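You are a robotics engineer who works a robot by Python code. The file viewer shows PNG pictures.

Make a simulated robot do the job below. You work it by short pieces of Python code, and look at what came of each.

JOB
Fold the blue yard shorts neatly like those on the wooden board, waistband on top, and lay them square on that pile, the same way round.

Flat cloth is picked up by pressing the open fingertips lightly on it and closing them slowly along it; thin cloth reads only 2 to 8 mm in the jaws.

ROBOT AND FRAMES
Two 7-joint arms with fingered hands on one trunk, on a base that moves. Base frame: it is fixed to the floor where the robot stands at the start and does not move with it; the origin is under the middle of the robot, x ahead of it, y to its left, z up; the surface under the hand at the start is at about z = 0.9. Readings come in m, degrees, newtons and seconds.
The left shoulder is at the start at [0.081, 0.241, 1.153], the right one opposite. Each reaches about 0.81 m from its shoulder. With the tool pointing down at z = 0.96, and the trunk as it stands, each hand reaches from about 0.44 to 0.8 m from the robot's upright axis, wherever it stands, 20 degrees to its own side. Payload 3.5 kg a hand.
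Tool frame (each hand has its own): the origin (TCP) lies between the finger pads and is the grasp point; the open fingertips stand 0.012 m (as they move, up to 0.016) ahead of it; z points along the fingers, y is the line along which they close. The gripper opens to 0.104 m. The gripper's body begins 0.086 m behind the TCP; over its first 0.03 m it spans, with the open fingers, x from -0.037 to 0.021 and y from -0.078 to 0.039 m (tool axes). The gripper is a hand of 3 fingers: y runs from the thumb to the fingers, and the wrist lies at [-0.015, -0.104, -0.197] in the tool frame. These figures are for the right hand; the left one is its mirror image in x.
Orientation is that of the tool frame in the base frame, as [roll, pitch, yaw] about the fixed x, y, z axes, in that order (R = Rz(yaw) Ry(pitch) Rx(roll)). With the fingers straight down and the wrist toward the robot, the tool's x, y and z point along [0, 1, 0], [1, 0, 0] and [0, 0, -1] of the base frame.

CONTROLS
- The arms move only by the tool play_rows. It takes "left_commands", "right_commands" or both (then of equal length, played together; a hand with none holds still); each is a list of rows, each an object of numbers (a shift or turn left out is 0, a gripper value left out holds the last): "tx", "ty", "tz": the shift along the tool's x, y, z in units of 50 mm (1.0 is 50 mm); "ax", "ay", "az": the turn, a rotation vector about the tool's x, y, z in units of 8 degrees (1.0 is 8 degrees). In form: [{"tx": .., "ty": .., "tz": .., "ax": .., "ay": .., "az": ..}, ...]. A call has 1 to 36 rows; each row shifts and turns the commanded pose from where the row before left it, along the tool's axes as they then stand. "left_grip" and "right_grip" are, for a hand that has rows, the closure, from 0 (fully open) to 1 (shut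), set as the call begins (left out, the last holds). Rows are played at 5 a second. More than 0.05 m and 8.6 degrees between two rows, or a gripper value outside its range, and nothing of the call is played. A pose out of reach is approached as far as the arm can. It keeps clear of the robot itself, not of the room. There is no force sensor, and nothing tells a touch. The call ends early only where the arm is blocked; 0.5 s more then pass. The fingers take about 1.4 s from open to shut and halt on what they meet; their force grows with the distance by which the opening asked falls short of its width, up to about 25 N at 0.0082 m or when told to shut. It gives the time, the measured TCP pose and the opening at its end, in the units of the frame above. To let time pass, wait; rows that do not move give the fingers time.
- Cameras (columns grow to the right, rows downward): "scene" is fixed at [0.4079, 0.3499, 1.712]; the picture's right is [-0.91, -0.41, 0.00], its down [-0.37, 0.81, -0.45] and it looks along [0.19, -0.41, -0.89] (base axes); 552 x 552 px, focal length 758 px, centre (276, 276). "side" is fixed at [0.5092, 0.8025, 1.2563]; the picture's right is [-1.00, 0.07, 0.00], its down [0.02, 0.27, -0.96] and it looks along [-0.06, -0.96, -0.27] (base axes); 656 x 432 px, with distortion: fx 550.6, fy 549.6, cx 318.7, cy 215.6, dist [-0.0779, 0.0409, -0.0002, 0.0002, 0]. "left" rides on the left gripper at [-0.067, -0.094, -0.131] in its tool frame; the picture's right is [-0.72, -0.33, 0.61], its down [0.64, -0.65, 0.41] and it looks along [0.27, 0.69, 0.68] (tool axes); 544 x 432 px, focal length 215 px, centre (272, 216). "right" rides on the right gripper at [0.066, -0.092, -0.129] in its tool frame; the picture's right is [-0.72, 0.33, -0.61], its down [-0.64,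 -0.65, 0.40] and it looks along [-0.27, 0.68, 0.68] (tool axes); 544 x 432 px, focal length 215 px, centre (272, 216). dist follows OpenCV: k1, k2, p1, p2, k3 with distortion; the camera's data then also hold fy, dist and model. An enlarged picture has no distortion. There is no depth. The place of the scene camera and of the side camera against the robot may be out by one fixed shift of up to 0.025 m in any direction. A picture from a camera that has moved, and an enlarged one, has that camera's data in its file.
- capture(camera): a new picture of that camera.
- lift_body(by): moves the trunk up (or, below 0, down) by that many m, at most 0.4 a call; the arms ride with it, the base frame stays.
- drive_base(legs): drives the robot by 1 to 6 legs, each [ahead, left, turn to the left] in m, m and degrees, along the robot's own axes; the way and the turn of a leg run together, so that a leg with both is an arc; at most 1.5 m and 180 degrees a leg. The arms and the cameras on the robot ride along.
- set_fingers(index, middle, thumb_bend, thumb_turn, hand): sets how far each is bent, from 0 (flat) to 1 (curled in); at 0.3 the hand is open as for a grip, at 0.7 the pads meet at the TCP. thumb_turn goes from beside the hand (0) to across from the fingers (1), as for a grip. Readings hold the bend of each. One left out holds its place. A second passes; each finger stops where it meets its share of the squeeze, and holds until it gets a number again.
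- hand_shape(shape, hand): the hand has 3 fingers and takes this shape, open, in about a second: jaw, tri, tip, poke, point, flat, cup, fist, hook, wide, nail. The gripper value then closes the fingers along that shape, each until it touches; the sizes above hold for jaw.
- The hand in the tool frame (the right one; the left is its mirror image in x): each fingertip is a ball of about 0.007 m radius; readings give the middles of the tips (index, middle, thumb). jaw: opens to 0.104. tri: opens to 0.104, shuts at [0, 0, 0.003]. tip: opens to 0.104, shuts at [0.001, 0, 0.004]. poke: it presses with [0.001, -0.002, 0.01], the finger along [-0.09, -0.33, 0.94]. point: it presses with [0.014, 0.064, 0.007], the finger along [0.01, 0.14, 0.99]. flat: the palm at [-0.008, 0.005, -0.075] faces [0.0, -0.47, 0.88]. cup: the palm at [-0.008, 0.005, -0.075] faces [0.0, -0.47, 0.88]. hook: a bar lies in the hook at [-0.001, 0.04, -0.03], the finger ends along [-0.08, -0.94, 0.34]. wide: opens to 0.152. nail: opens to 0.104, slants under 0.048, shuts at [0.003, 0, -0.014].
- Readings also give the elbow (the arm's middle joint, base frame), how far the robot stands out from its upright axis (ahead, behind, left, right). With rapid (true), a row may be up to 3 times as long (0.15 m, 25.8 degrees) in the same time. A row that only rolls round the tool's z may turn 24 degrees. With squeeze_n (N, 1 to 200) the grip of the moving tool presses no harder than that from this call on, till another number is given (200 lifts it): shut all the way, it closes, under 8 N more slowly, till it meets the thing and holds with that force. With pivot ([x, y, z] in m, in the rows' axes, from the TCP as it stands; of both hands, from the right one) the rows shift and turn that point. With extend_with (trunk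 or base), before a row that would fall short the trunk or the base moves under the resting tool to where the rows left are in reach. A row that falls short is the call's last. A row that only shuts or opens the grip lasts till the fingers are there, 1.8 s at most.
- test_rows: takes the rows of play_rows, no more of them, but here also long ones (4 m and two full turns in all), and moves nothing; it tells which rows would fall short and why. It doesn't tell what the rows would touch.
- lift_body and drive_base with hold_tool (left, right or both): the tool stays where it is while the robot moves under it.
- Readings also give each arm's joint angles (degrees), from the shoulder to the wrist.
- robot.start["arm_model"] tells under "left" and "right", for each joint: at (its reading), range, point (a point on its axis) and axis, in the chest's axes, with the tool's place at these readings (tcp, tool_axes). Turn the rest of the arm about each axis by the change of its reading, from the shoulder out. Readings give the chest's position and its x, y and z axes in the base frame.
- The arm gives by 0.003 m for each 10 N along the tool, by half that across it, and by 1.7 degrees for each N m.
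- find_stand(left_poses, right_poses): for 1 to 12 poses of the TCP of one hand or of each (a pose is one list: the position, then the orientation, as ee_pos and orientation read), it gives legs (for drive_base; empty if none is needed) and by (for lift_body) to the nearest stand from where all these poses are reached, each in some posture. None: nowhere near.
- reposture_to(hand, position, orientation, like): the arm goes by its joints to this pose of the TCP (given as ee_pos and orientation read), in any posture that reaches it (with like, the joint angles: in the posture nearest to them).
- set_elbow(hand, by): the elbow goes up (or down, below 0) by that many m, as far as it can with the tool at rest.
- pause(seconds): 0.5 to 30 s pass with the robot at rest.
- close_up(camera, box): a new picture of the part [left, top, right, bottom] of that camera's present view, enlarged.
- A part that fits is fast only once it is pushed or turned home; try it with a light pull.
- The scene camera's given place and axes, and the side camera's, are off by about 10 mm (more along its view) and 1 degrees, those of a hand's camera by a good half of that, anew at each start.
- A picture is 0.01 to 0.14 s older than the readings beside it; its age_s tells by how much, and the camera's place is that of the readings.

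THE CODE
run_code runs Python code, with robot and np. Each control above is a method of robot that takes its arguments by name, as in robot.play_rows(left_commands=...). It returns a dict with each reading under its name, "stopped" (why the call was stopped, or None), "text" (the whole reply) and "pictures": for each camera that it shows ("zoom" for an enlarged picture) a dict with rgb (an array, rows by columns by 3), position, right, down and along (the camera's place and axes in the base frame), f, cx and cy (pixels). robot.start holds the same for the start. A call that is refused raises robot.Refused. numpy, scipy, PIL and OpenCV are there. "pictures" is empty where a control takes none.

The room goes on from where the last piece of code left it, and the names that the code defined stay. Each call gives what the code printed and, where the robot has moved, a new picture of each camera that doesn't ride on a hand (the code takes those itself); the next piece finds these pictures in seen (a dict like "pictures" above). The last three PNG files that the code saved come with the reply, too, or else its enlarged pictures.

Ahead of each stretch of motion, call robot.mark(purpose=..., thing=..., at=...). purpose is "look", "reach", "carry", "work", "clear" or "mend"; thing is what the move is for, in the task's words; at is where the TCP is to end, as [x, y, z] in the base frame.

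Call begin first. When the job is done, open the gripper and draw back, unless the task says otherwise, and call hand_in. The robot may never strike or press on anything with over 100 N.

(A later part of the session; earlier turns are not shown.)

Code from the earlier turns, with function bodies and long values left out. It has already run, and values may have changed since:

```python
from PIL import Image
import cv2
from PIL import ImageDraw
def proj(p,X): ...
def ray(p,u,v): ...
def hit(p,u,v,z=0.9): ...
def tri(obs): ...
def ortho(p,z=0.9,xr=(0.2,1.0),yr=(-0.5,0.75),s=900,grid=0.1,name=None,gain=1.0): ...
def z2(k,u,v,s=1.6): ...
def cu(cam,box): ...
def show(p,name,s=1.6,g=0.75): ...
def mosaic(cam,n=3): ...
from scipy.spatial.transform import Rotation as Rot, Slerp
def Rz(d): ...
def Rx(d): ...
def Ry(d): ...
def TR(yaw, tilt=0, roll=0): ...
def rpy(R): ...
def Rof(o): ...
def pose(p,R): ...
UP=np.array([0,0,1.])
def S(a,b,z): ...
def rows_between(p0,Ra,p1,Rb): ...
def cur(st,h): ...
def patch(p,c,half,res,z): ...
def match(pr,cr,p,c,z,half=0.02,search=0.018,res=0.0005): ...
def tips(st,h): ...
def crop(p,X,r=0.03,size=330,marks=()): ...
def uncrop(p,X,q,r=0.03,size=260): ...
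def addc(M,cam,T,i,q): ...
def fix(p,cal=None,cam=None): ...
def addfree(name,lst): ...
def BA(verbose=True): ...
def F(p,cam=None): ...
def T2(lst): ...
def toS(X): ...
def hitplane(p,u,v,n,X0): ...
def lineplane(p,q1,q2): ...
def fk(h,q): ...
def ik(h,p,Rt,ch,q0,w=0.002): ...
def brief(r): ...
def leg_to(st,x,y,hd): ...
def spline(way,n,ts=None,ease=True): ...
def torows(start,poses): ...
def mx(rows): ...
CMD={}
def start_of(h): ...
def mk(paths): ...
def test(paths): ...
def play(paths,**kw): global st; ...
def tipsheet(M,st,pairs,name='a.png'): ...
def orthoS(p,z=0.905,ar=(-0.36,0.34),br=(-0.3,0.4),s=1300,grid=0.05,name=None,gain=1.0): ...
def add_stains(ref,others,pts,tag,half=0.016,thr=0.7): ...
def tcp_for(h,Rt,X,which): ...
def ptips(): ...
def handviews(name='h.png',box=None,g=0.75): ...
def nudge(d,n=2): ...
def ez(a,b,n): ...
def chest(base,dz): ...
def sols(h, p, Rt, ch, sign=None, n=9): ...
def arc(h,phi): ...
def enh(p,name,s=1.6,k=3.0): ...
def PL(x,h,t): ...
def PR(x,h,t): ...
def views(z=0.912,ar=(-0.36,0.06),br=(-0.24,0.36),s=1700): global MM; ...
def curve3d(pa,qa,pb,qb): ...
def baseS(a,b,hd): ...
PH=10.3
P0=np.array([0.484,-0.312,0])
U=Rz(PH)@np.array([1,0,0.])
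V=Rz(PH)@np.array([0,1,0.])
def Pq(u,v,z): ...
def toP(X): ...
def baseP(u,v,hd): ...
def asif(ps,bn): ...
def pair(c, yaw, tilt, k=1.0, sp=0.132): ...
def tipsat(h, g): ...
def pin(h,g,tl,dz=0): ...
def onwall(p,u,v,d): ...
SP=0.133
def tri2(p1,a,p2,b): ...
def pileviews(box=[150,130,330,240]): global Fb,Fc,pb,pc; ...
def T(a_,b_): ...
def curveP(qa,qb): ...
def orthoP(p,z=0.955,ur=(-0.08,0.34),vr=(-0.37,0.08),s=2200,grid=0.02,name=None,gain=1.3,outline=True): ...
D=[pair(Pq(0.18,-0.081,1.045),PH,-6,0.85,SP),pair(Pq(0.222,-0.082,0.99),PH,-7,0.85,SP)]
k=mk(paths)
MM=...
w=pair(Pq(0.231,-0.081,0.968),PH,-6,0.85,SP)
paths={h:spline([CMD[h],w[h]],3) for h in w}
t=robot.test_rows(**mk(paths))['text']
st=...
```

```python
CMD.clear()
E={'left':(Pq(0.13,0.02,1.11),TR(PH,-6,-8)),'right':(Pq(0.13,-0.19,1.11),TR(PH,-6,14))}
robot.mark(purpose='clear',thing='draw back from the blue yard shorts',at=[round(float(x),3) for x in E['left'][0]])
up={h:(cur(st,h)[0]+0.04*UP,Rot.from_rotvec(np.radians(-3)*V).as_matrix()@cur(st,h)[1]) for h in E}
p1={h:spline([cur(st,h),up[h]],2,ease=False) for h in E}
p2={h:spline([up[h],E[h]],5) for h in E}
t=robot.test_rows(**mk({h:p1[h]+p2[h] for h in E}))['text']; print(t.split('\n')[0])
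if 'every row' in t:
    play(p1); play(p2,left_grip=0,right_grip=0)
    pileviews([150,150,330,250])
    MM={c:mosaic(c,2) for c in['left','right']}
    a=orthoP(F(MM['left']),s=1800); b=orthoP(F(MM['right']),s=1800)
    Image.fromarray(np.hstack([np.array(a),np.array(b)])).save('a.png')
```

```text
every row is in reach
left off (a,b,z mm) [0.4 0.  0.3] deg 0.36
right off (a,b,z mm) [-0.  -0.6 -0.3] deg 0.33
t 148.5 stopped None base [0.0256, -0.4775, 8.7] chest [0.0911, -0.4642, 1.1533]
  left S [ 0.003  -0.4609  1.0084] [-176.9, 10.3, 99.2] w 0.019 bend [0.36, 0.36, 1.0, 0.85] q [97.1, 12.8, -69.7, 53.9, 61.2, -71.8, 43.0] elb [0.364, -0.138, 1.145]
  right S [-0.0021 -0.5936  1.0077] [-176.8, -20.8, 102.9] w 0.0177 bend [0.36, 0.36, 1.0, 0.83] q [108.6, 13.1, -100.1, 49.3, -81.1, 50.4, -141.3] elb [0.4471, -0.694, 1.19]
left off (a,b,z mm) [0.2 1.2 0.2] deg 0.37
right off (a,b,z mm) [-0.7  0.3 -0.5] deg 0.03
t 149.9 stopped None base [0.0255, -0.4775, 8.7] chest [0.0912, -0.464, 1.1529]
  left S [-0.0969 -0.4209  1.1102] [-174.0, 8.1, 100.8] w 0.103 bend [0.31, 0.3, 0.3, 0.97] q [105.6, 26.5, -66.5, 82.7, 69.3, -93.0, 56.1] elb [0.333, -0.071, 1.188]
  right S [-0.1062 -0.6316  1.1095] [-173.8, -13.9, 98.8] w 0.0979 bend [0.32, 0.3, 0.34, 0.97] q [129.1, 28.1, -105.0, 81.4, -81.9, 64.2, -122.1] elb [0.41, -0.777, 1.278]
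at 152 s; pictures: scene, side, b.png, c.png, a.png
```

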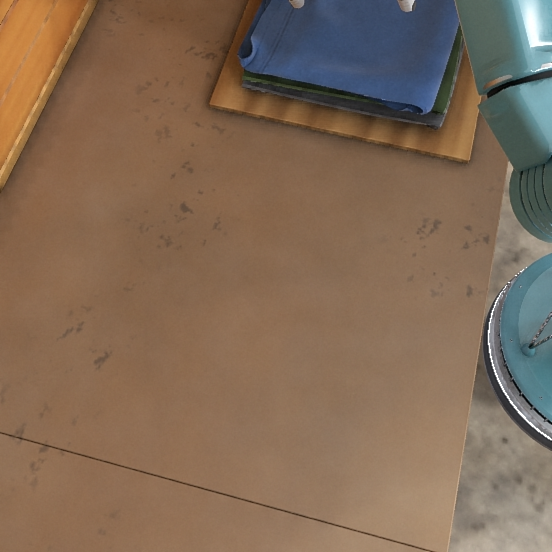

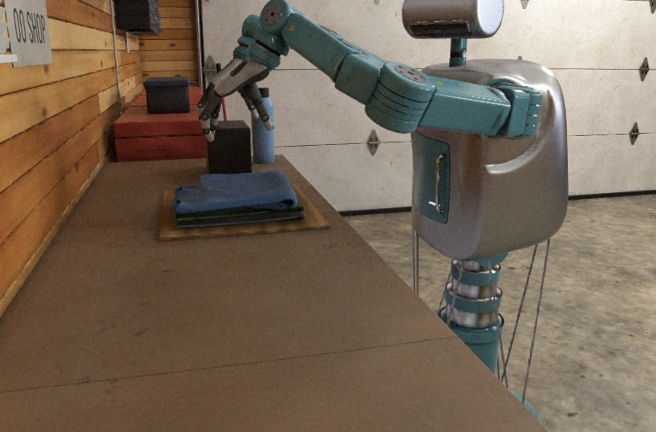

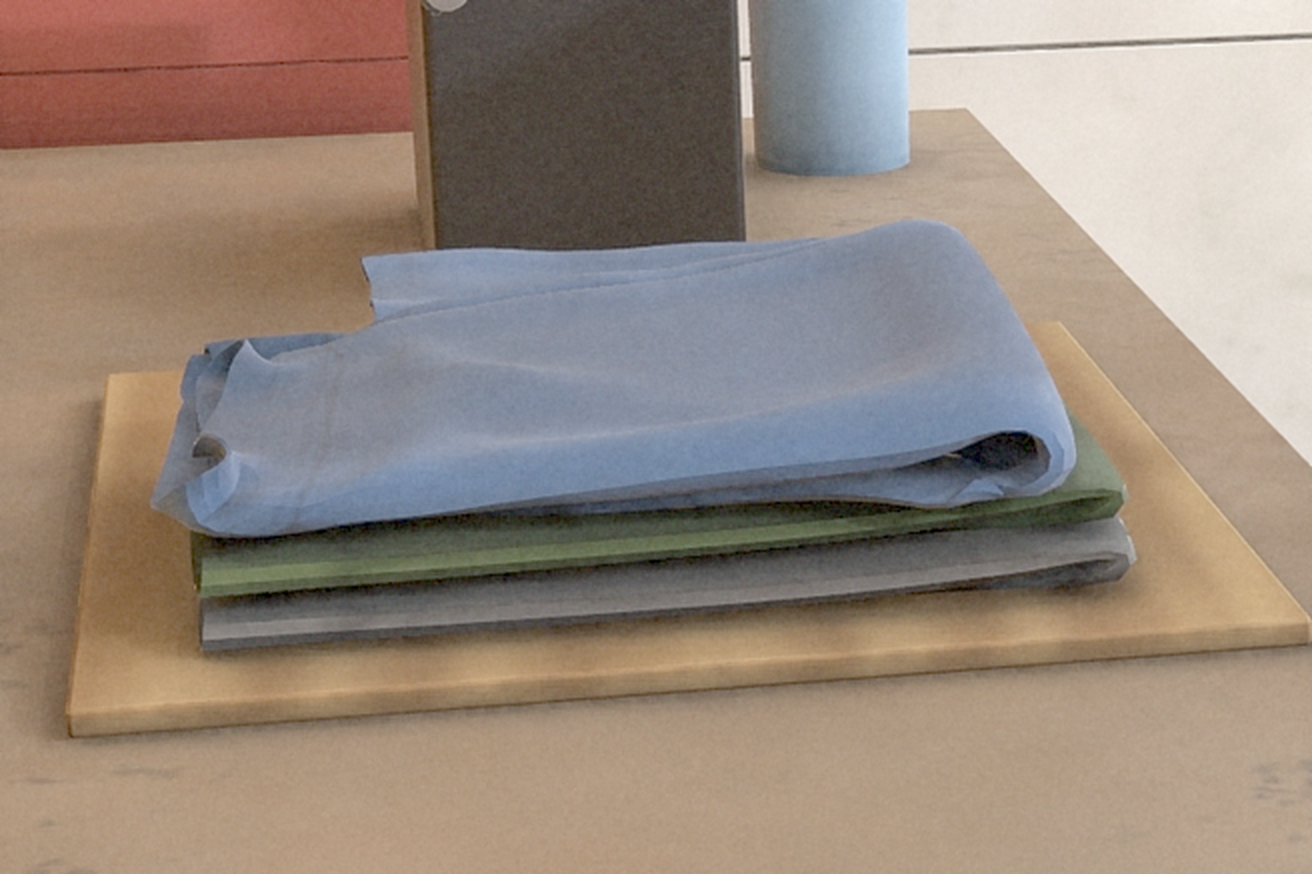

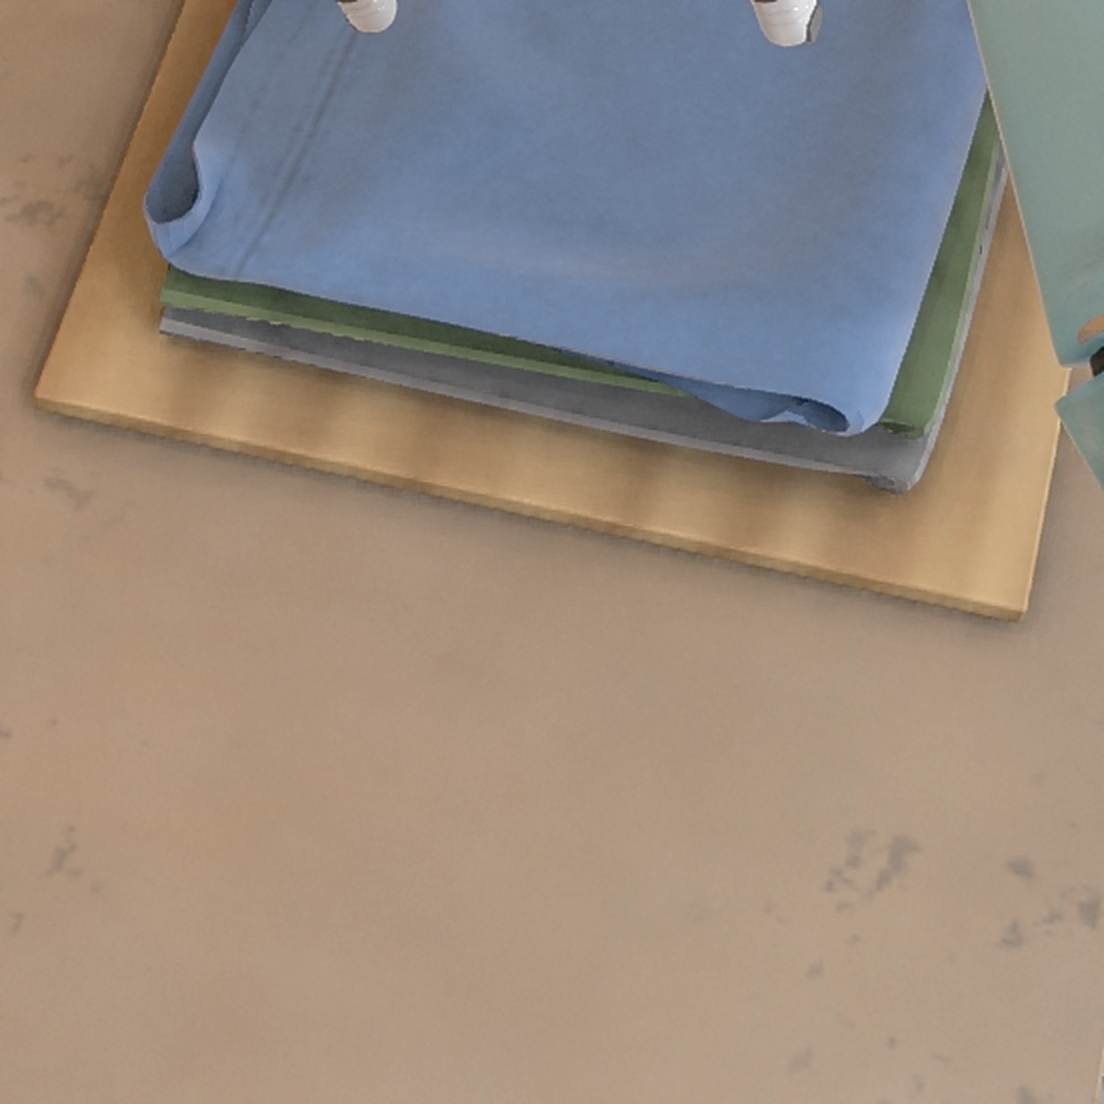

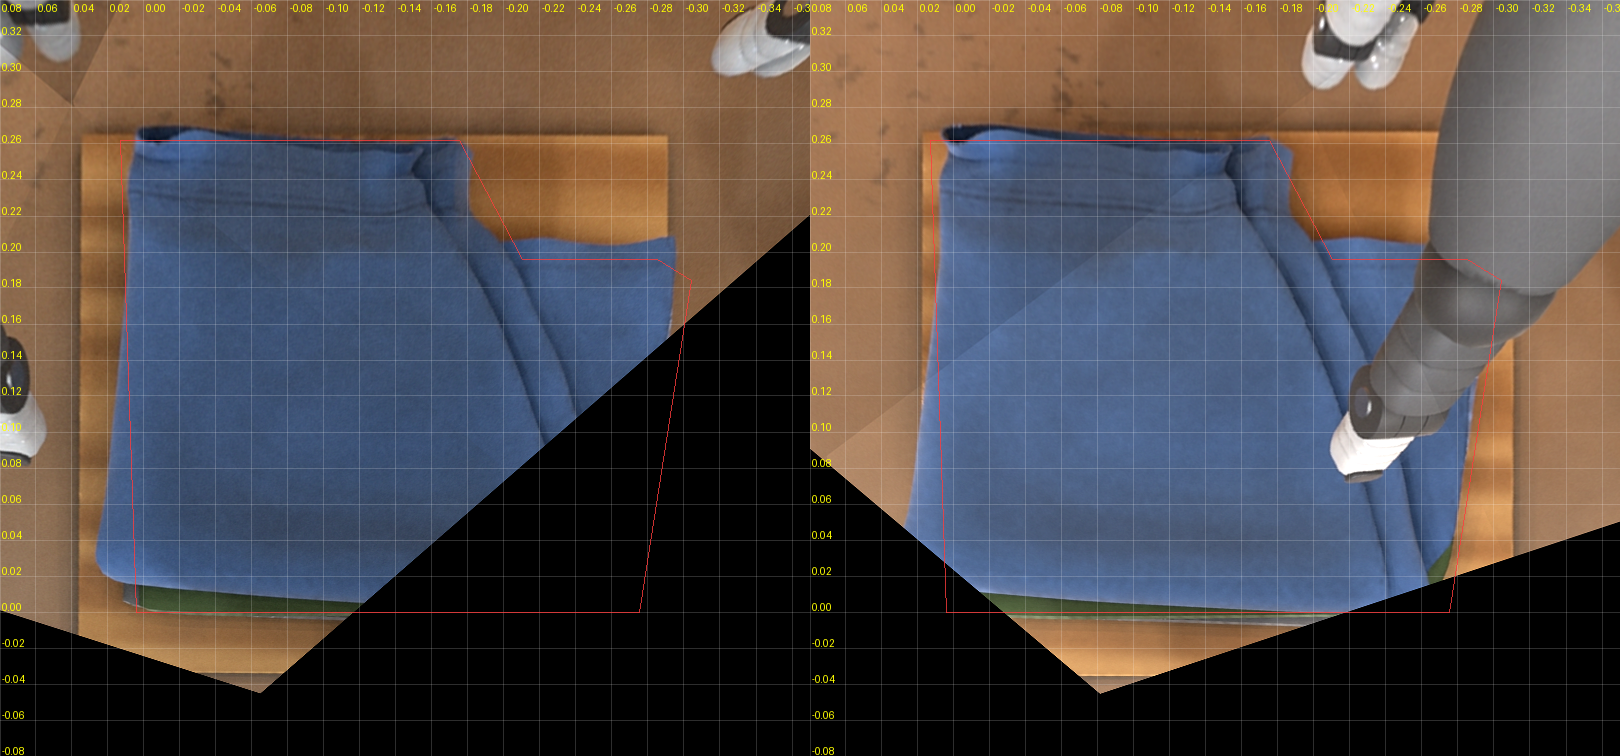

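```python
print('corner tip'); T((151,503),(144,203))
print('curl top'); T((232,452),(203,200))
print('seam end'); T((290,533),(232,279))
print('fold loop'); T((1050,470),(846,428))
show(cu('side',[165,188,215,221]),'a.png',s=2,g=0.5)
show(cu('scene',[225,20,295,90]),'b.png',s=2,g=0.55)
a=orthoP(F(MM['left']),z=0.952,ur=(0.18,0.30),vr=(-0.22,0.04),s=5000,grid=0.01,outline=False,gain=1.6); b=orthoP(F(MM['right']),z=0.952,ur=(0.18,0.30),vr=(-0.22,0.04),s=5000,grid=0.01,outline=False,gain=1.4)
Image.fromarray(np.vstack([np.array(a),np.array(b)])).save('c.png')
```

```text
corner tip
[ 0.2768 -0.0141  0.9494] 0.0004
curl top
[ 0.2535 -0.0069  0.9647] 0.0004
seam end
[0.2396 0.0061 0.9438] 0.0005
fold loop
[0.0255 0.022  0.9524] 0.0012
at 155 s; pictures: a.png, b.png, c.png
```

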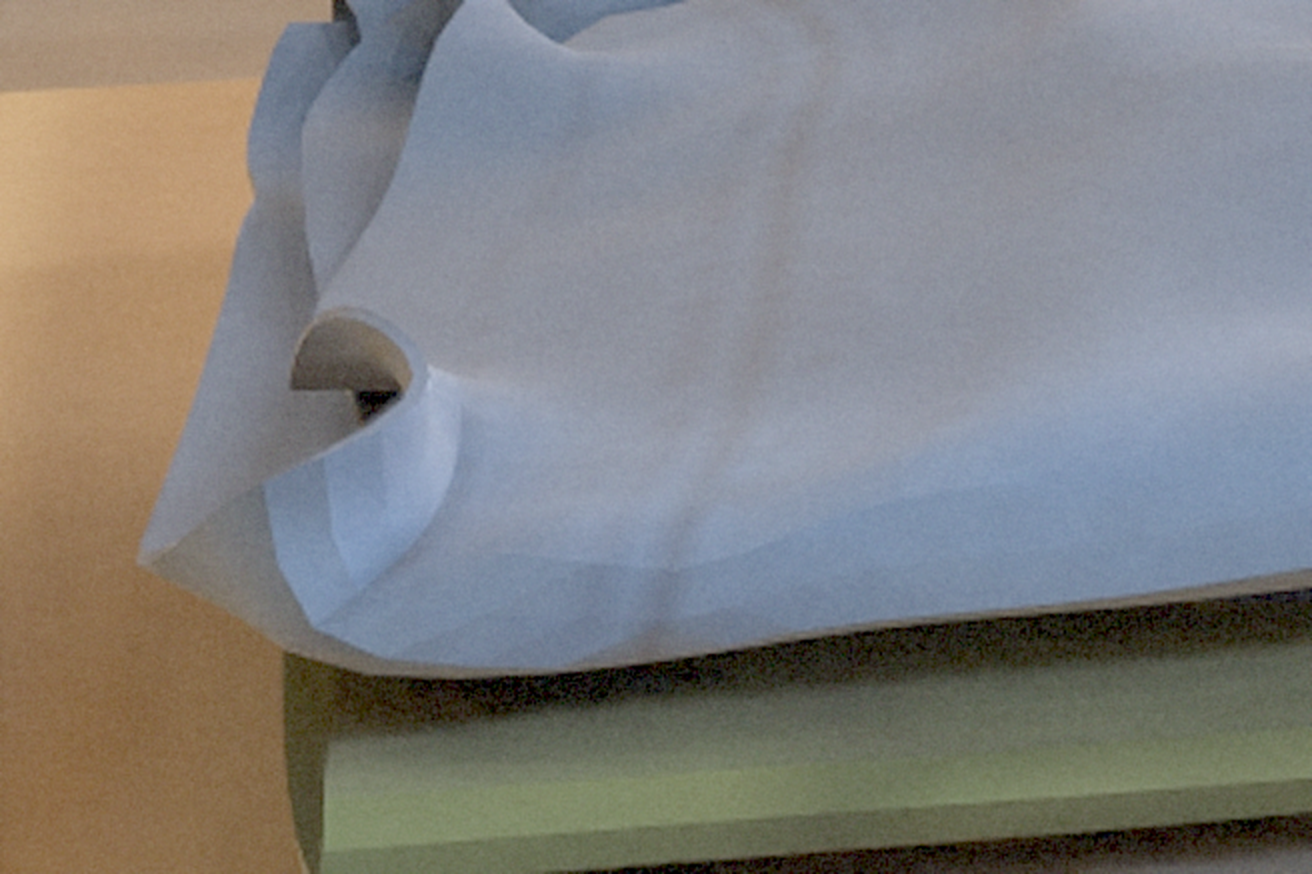

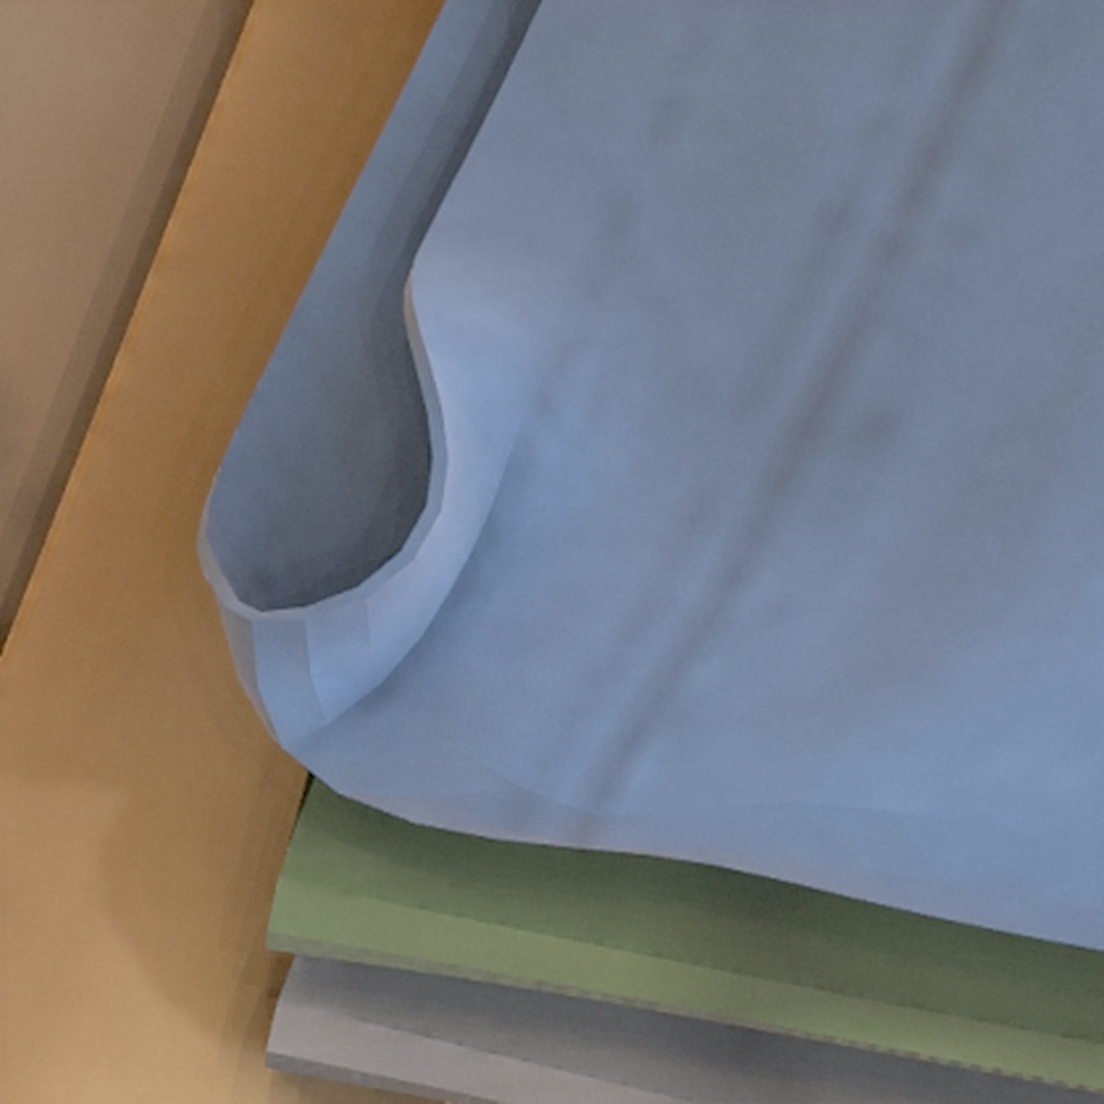

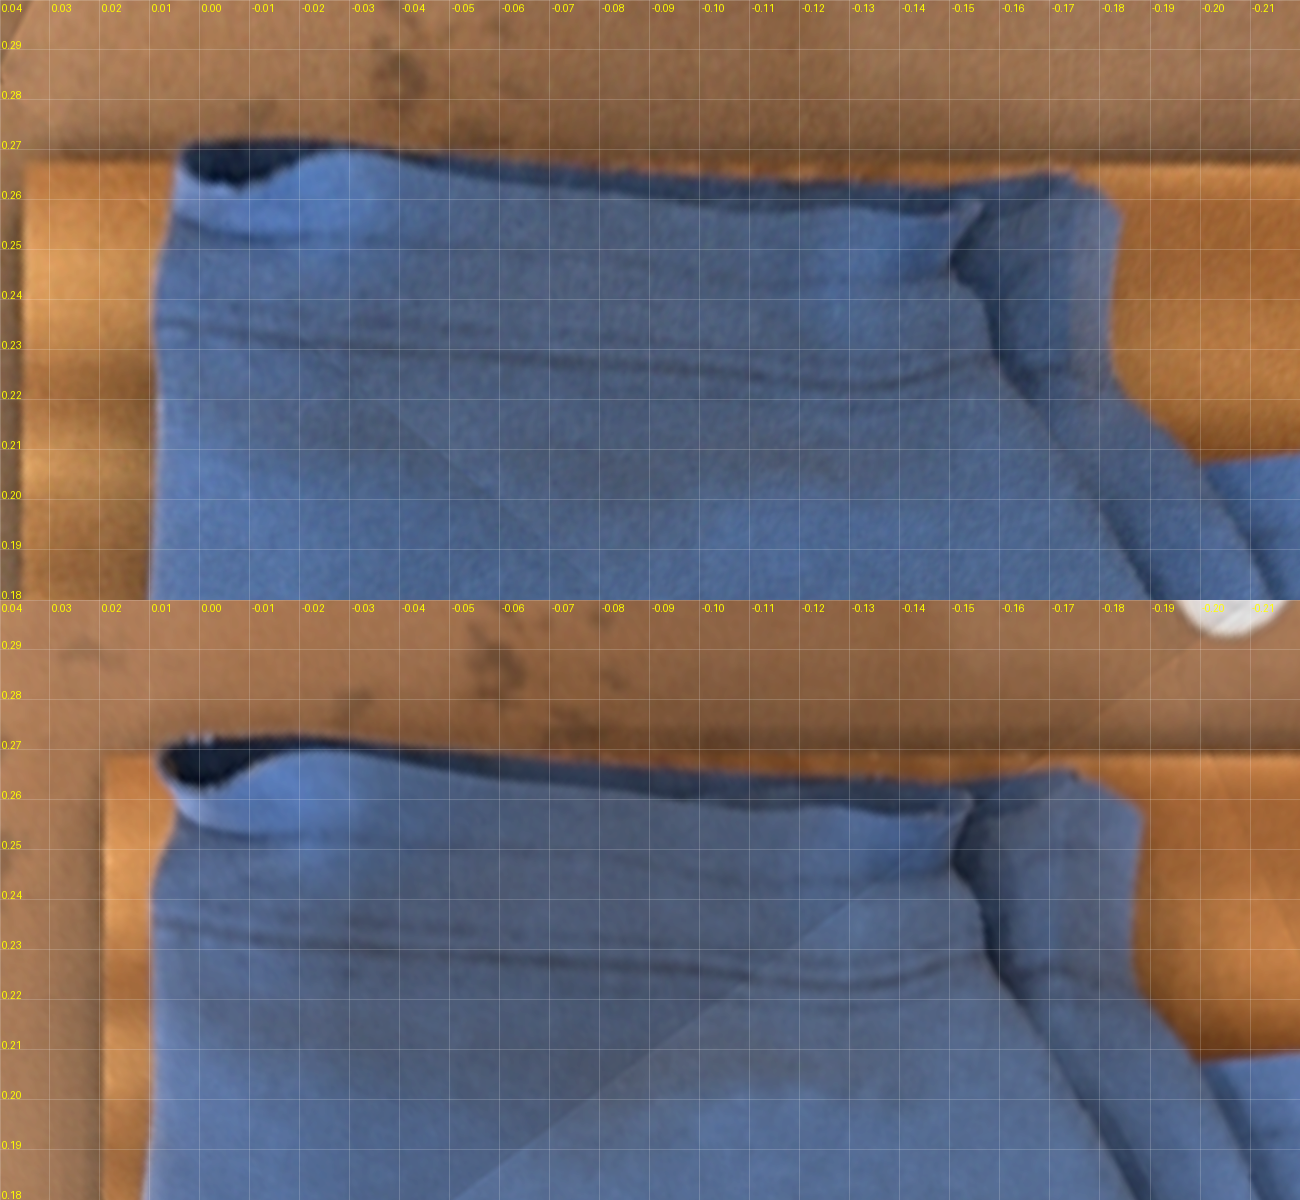

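```python
robot.mark(purpose='clear',thing='draw back from the pile',at=[round(float(x),3) for x in cur(st,'left')[0]-0.2*U])
st=robot.drive_base(legs=[[-0.2,0,0]]); CMD.clear(); brief(st)
pileviews([150,150,330,250])
MM={c:mosaic(c,2) for c in['left','right']}
a=orthoP(F(MM['left']),s=1800); b=orthoP(F(MM['right']),s=1800)
Image.fromarray(np.hstack([np.array(a),np.array(b)])).save('a.png')
```

```text
t 157.5 stopped None base [-0.1682, -0.505, 9.3] chest [-0.1068, -0.4946, 1.1529]
  left S [-0.2967 -0.4051  1.1103] [-173.9, 8.0, 101.0] w 0.103 bend [0.31, 0.3, 0.3, 0.97] q [105.7, 26.4, -66.5, 82.5, 69.3, -93.0, 56.0] elb [0.134, -0.101, 1.189]
  right S [-0.3055 -0.616   1.1095] [-173.9, -13.9, 99.1] w 0.0979 bend [0.32, 0.3, 0.34, 0.97] q [129.1, 28.2, -105.0, 81.5, -82.1, 64.2, -122.1] elb [0.213, -0.807, 1.278]
at 160 s; pictures: scene, side, b.png, c.png, a.png
```

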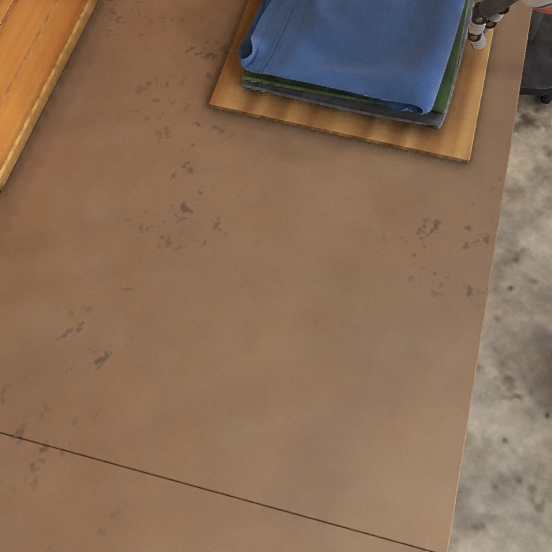

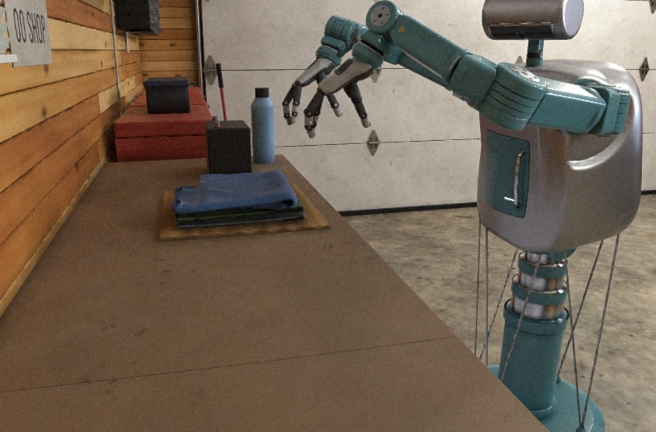

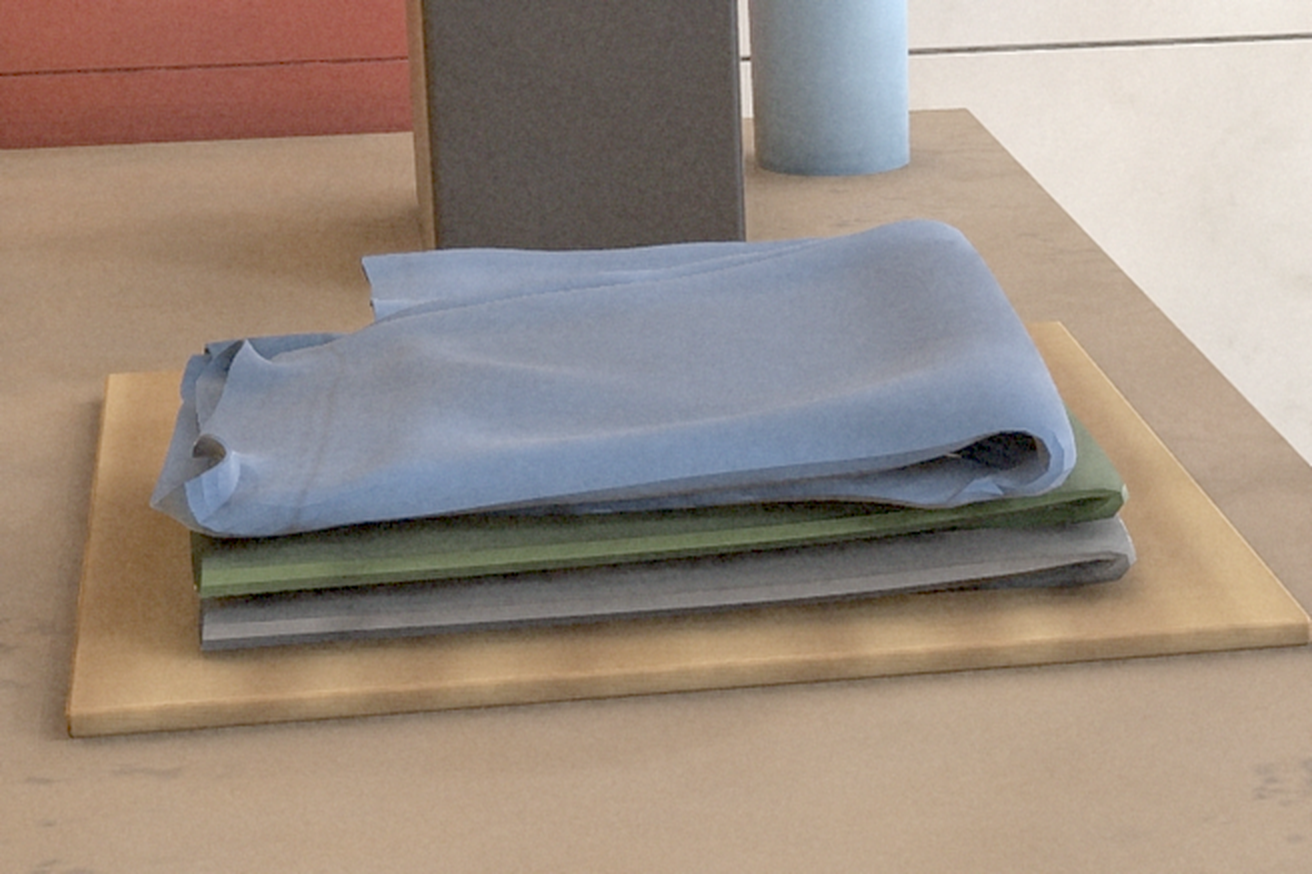

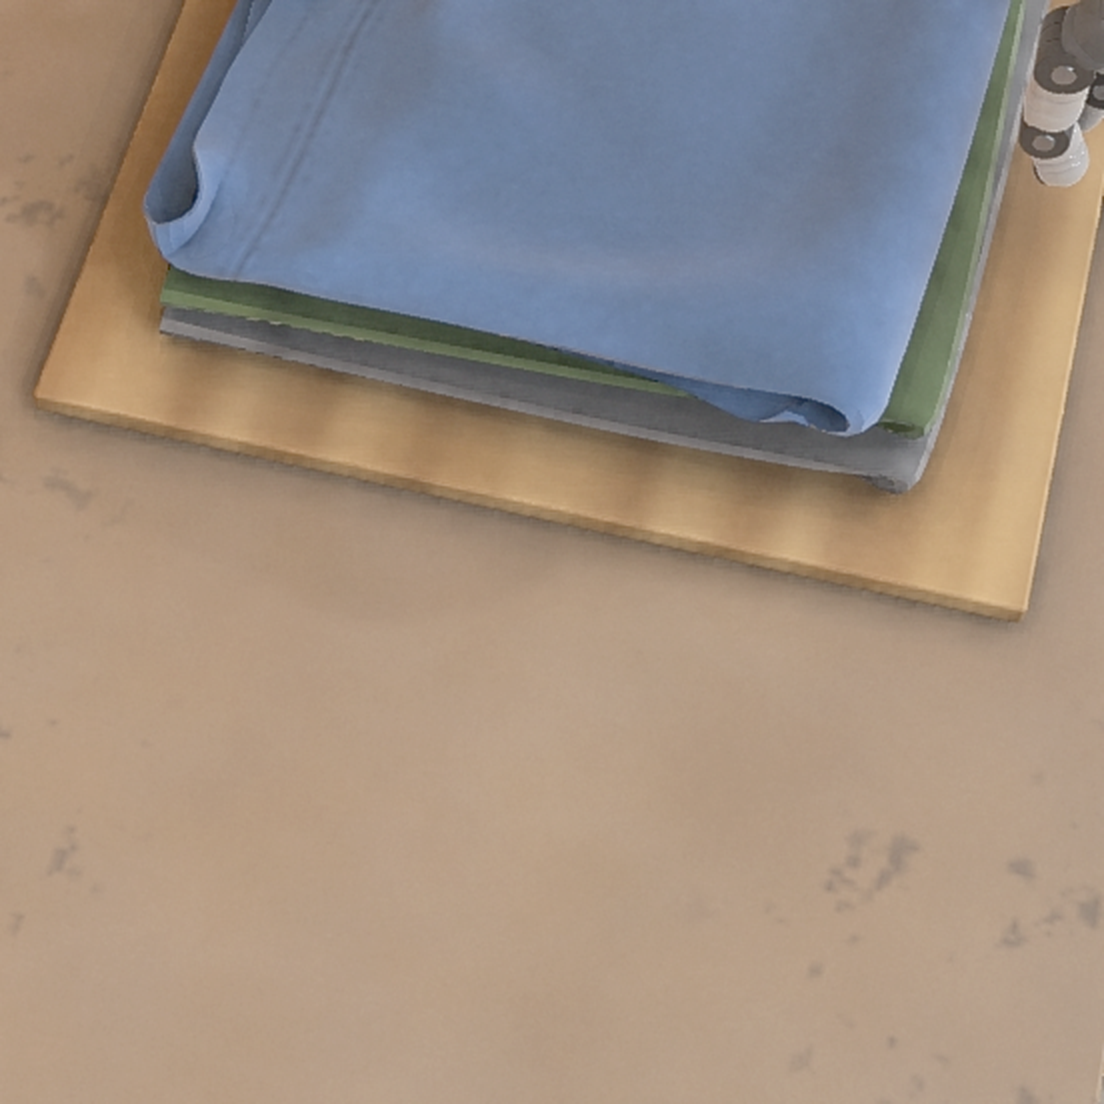

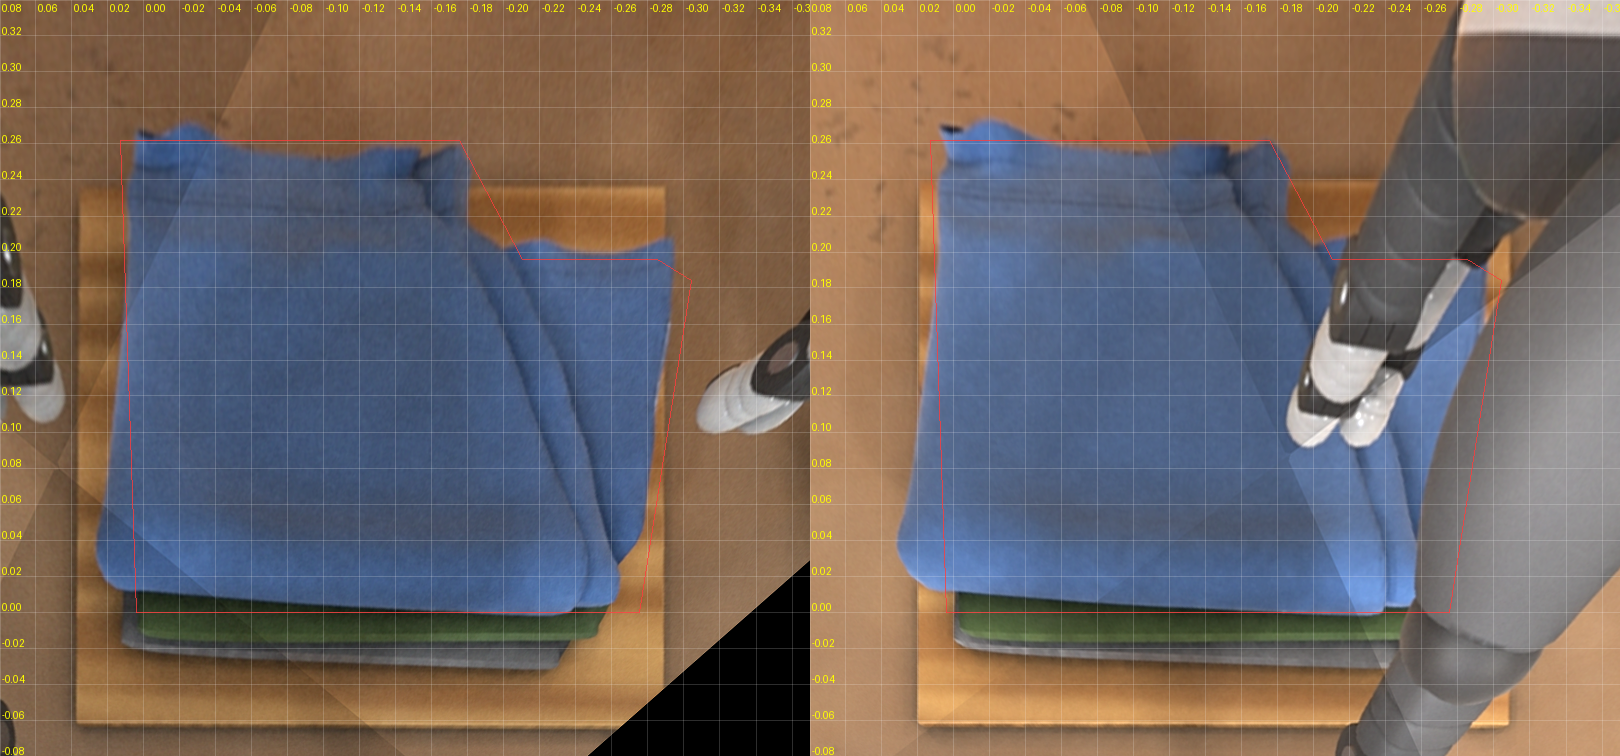

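Request:
hand_in()

```text
Handed in.
```

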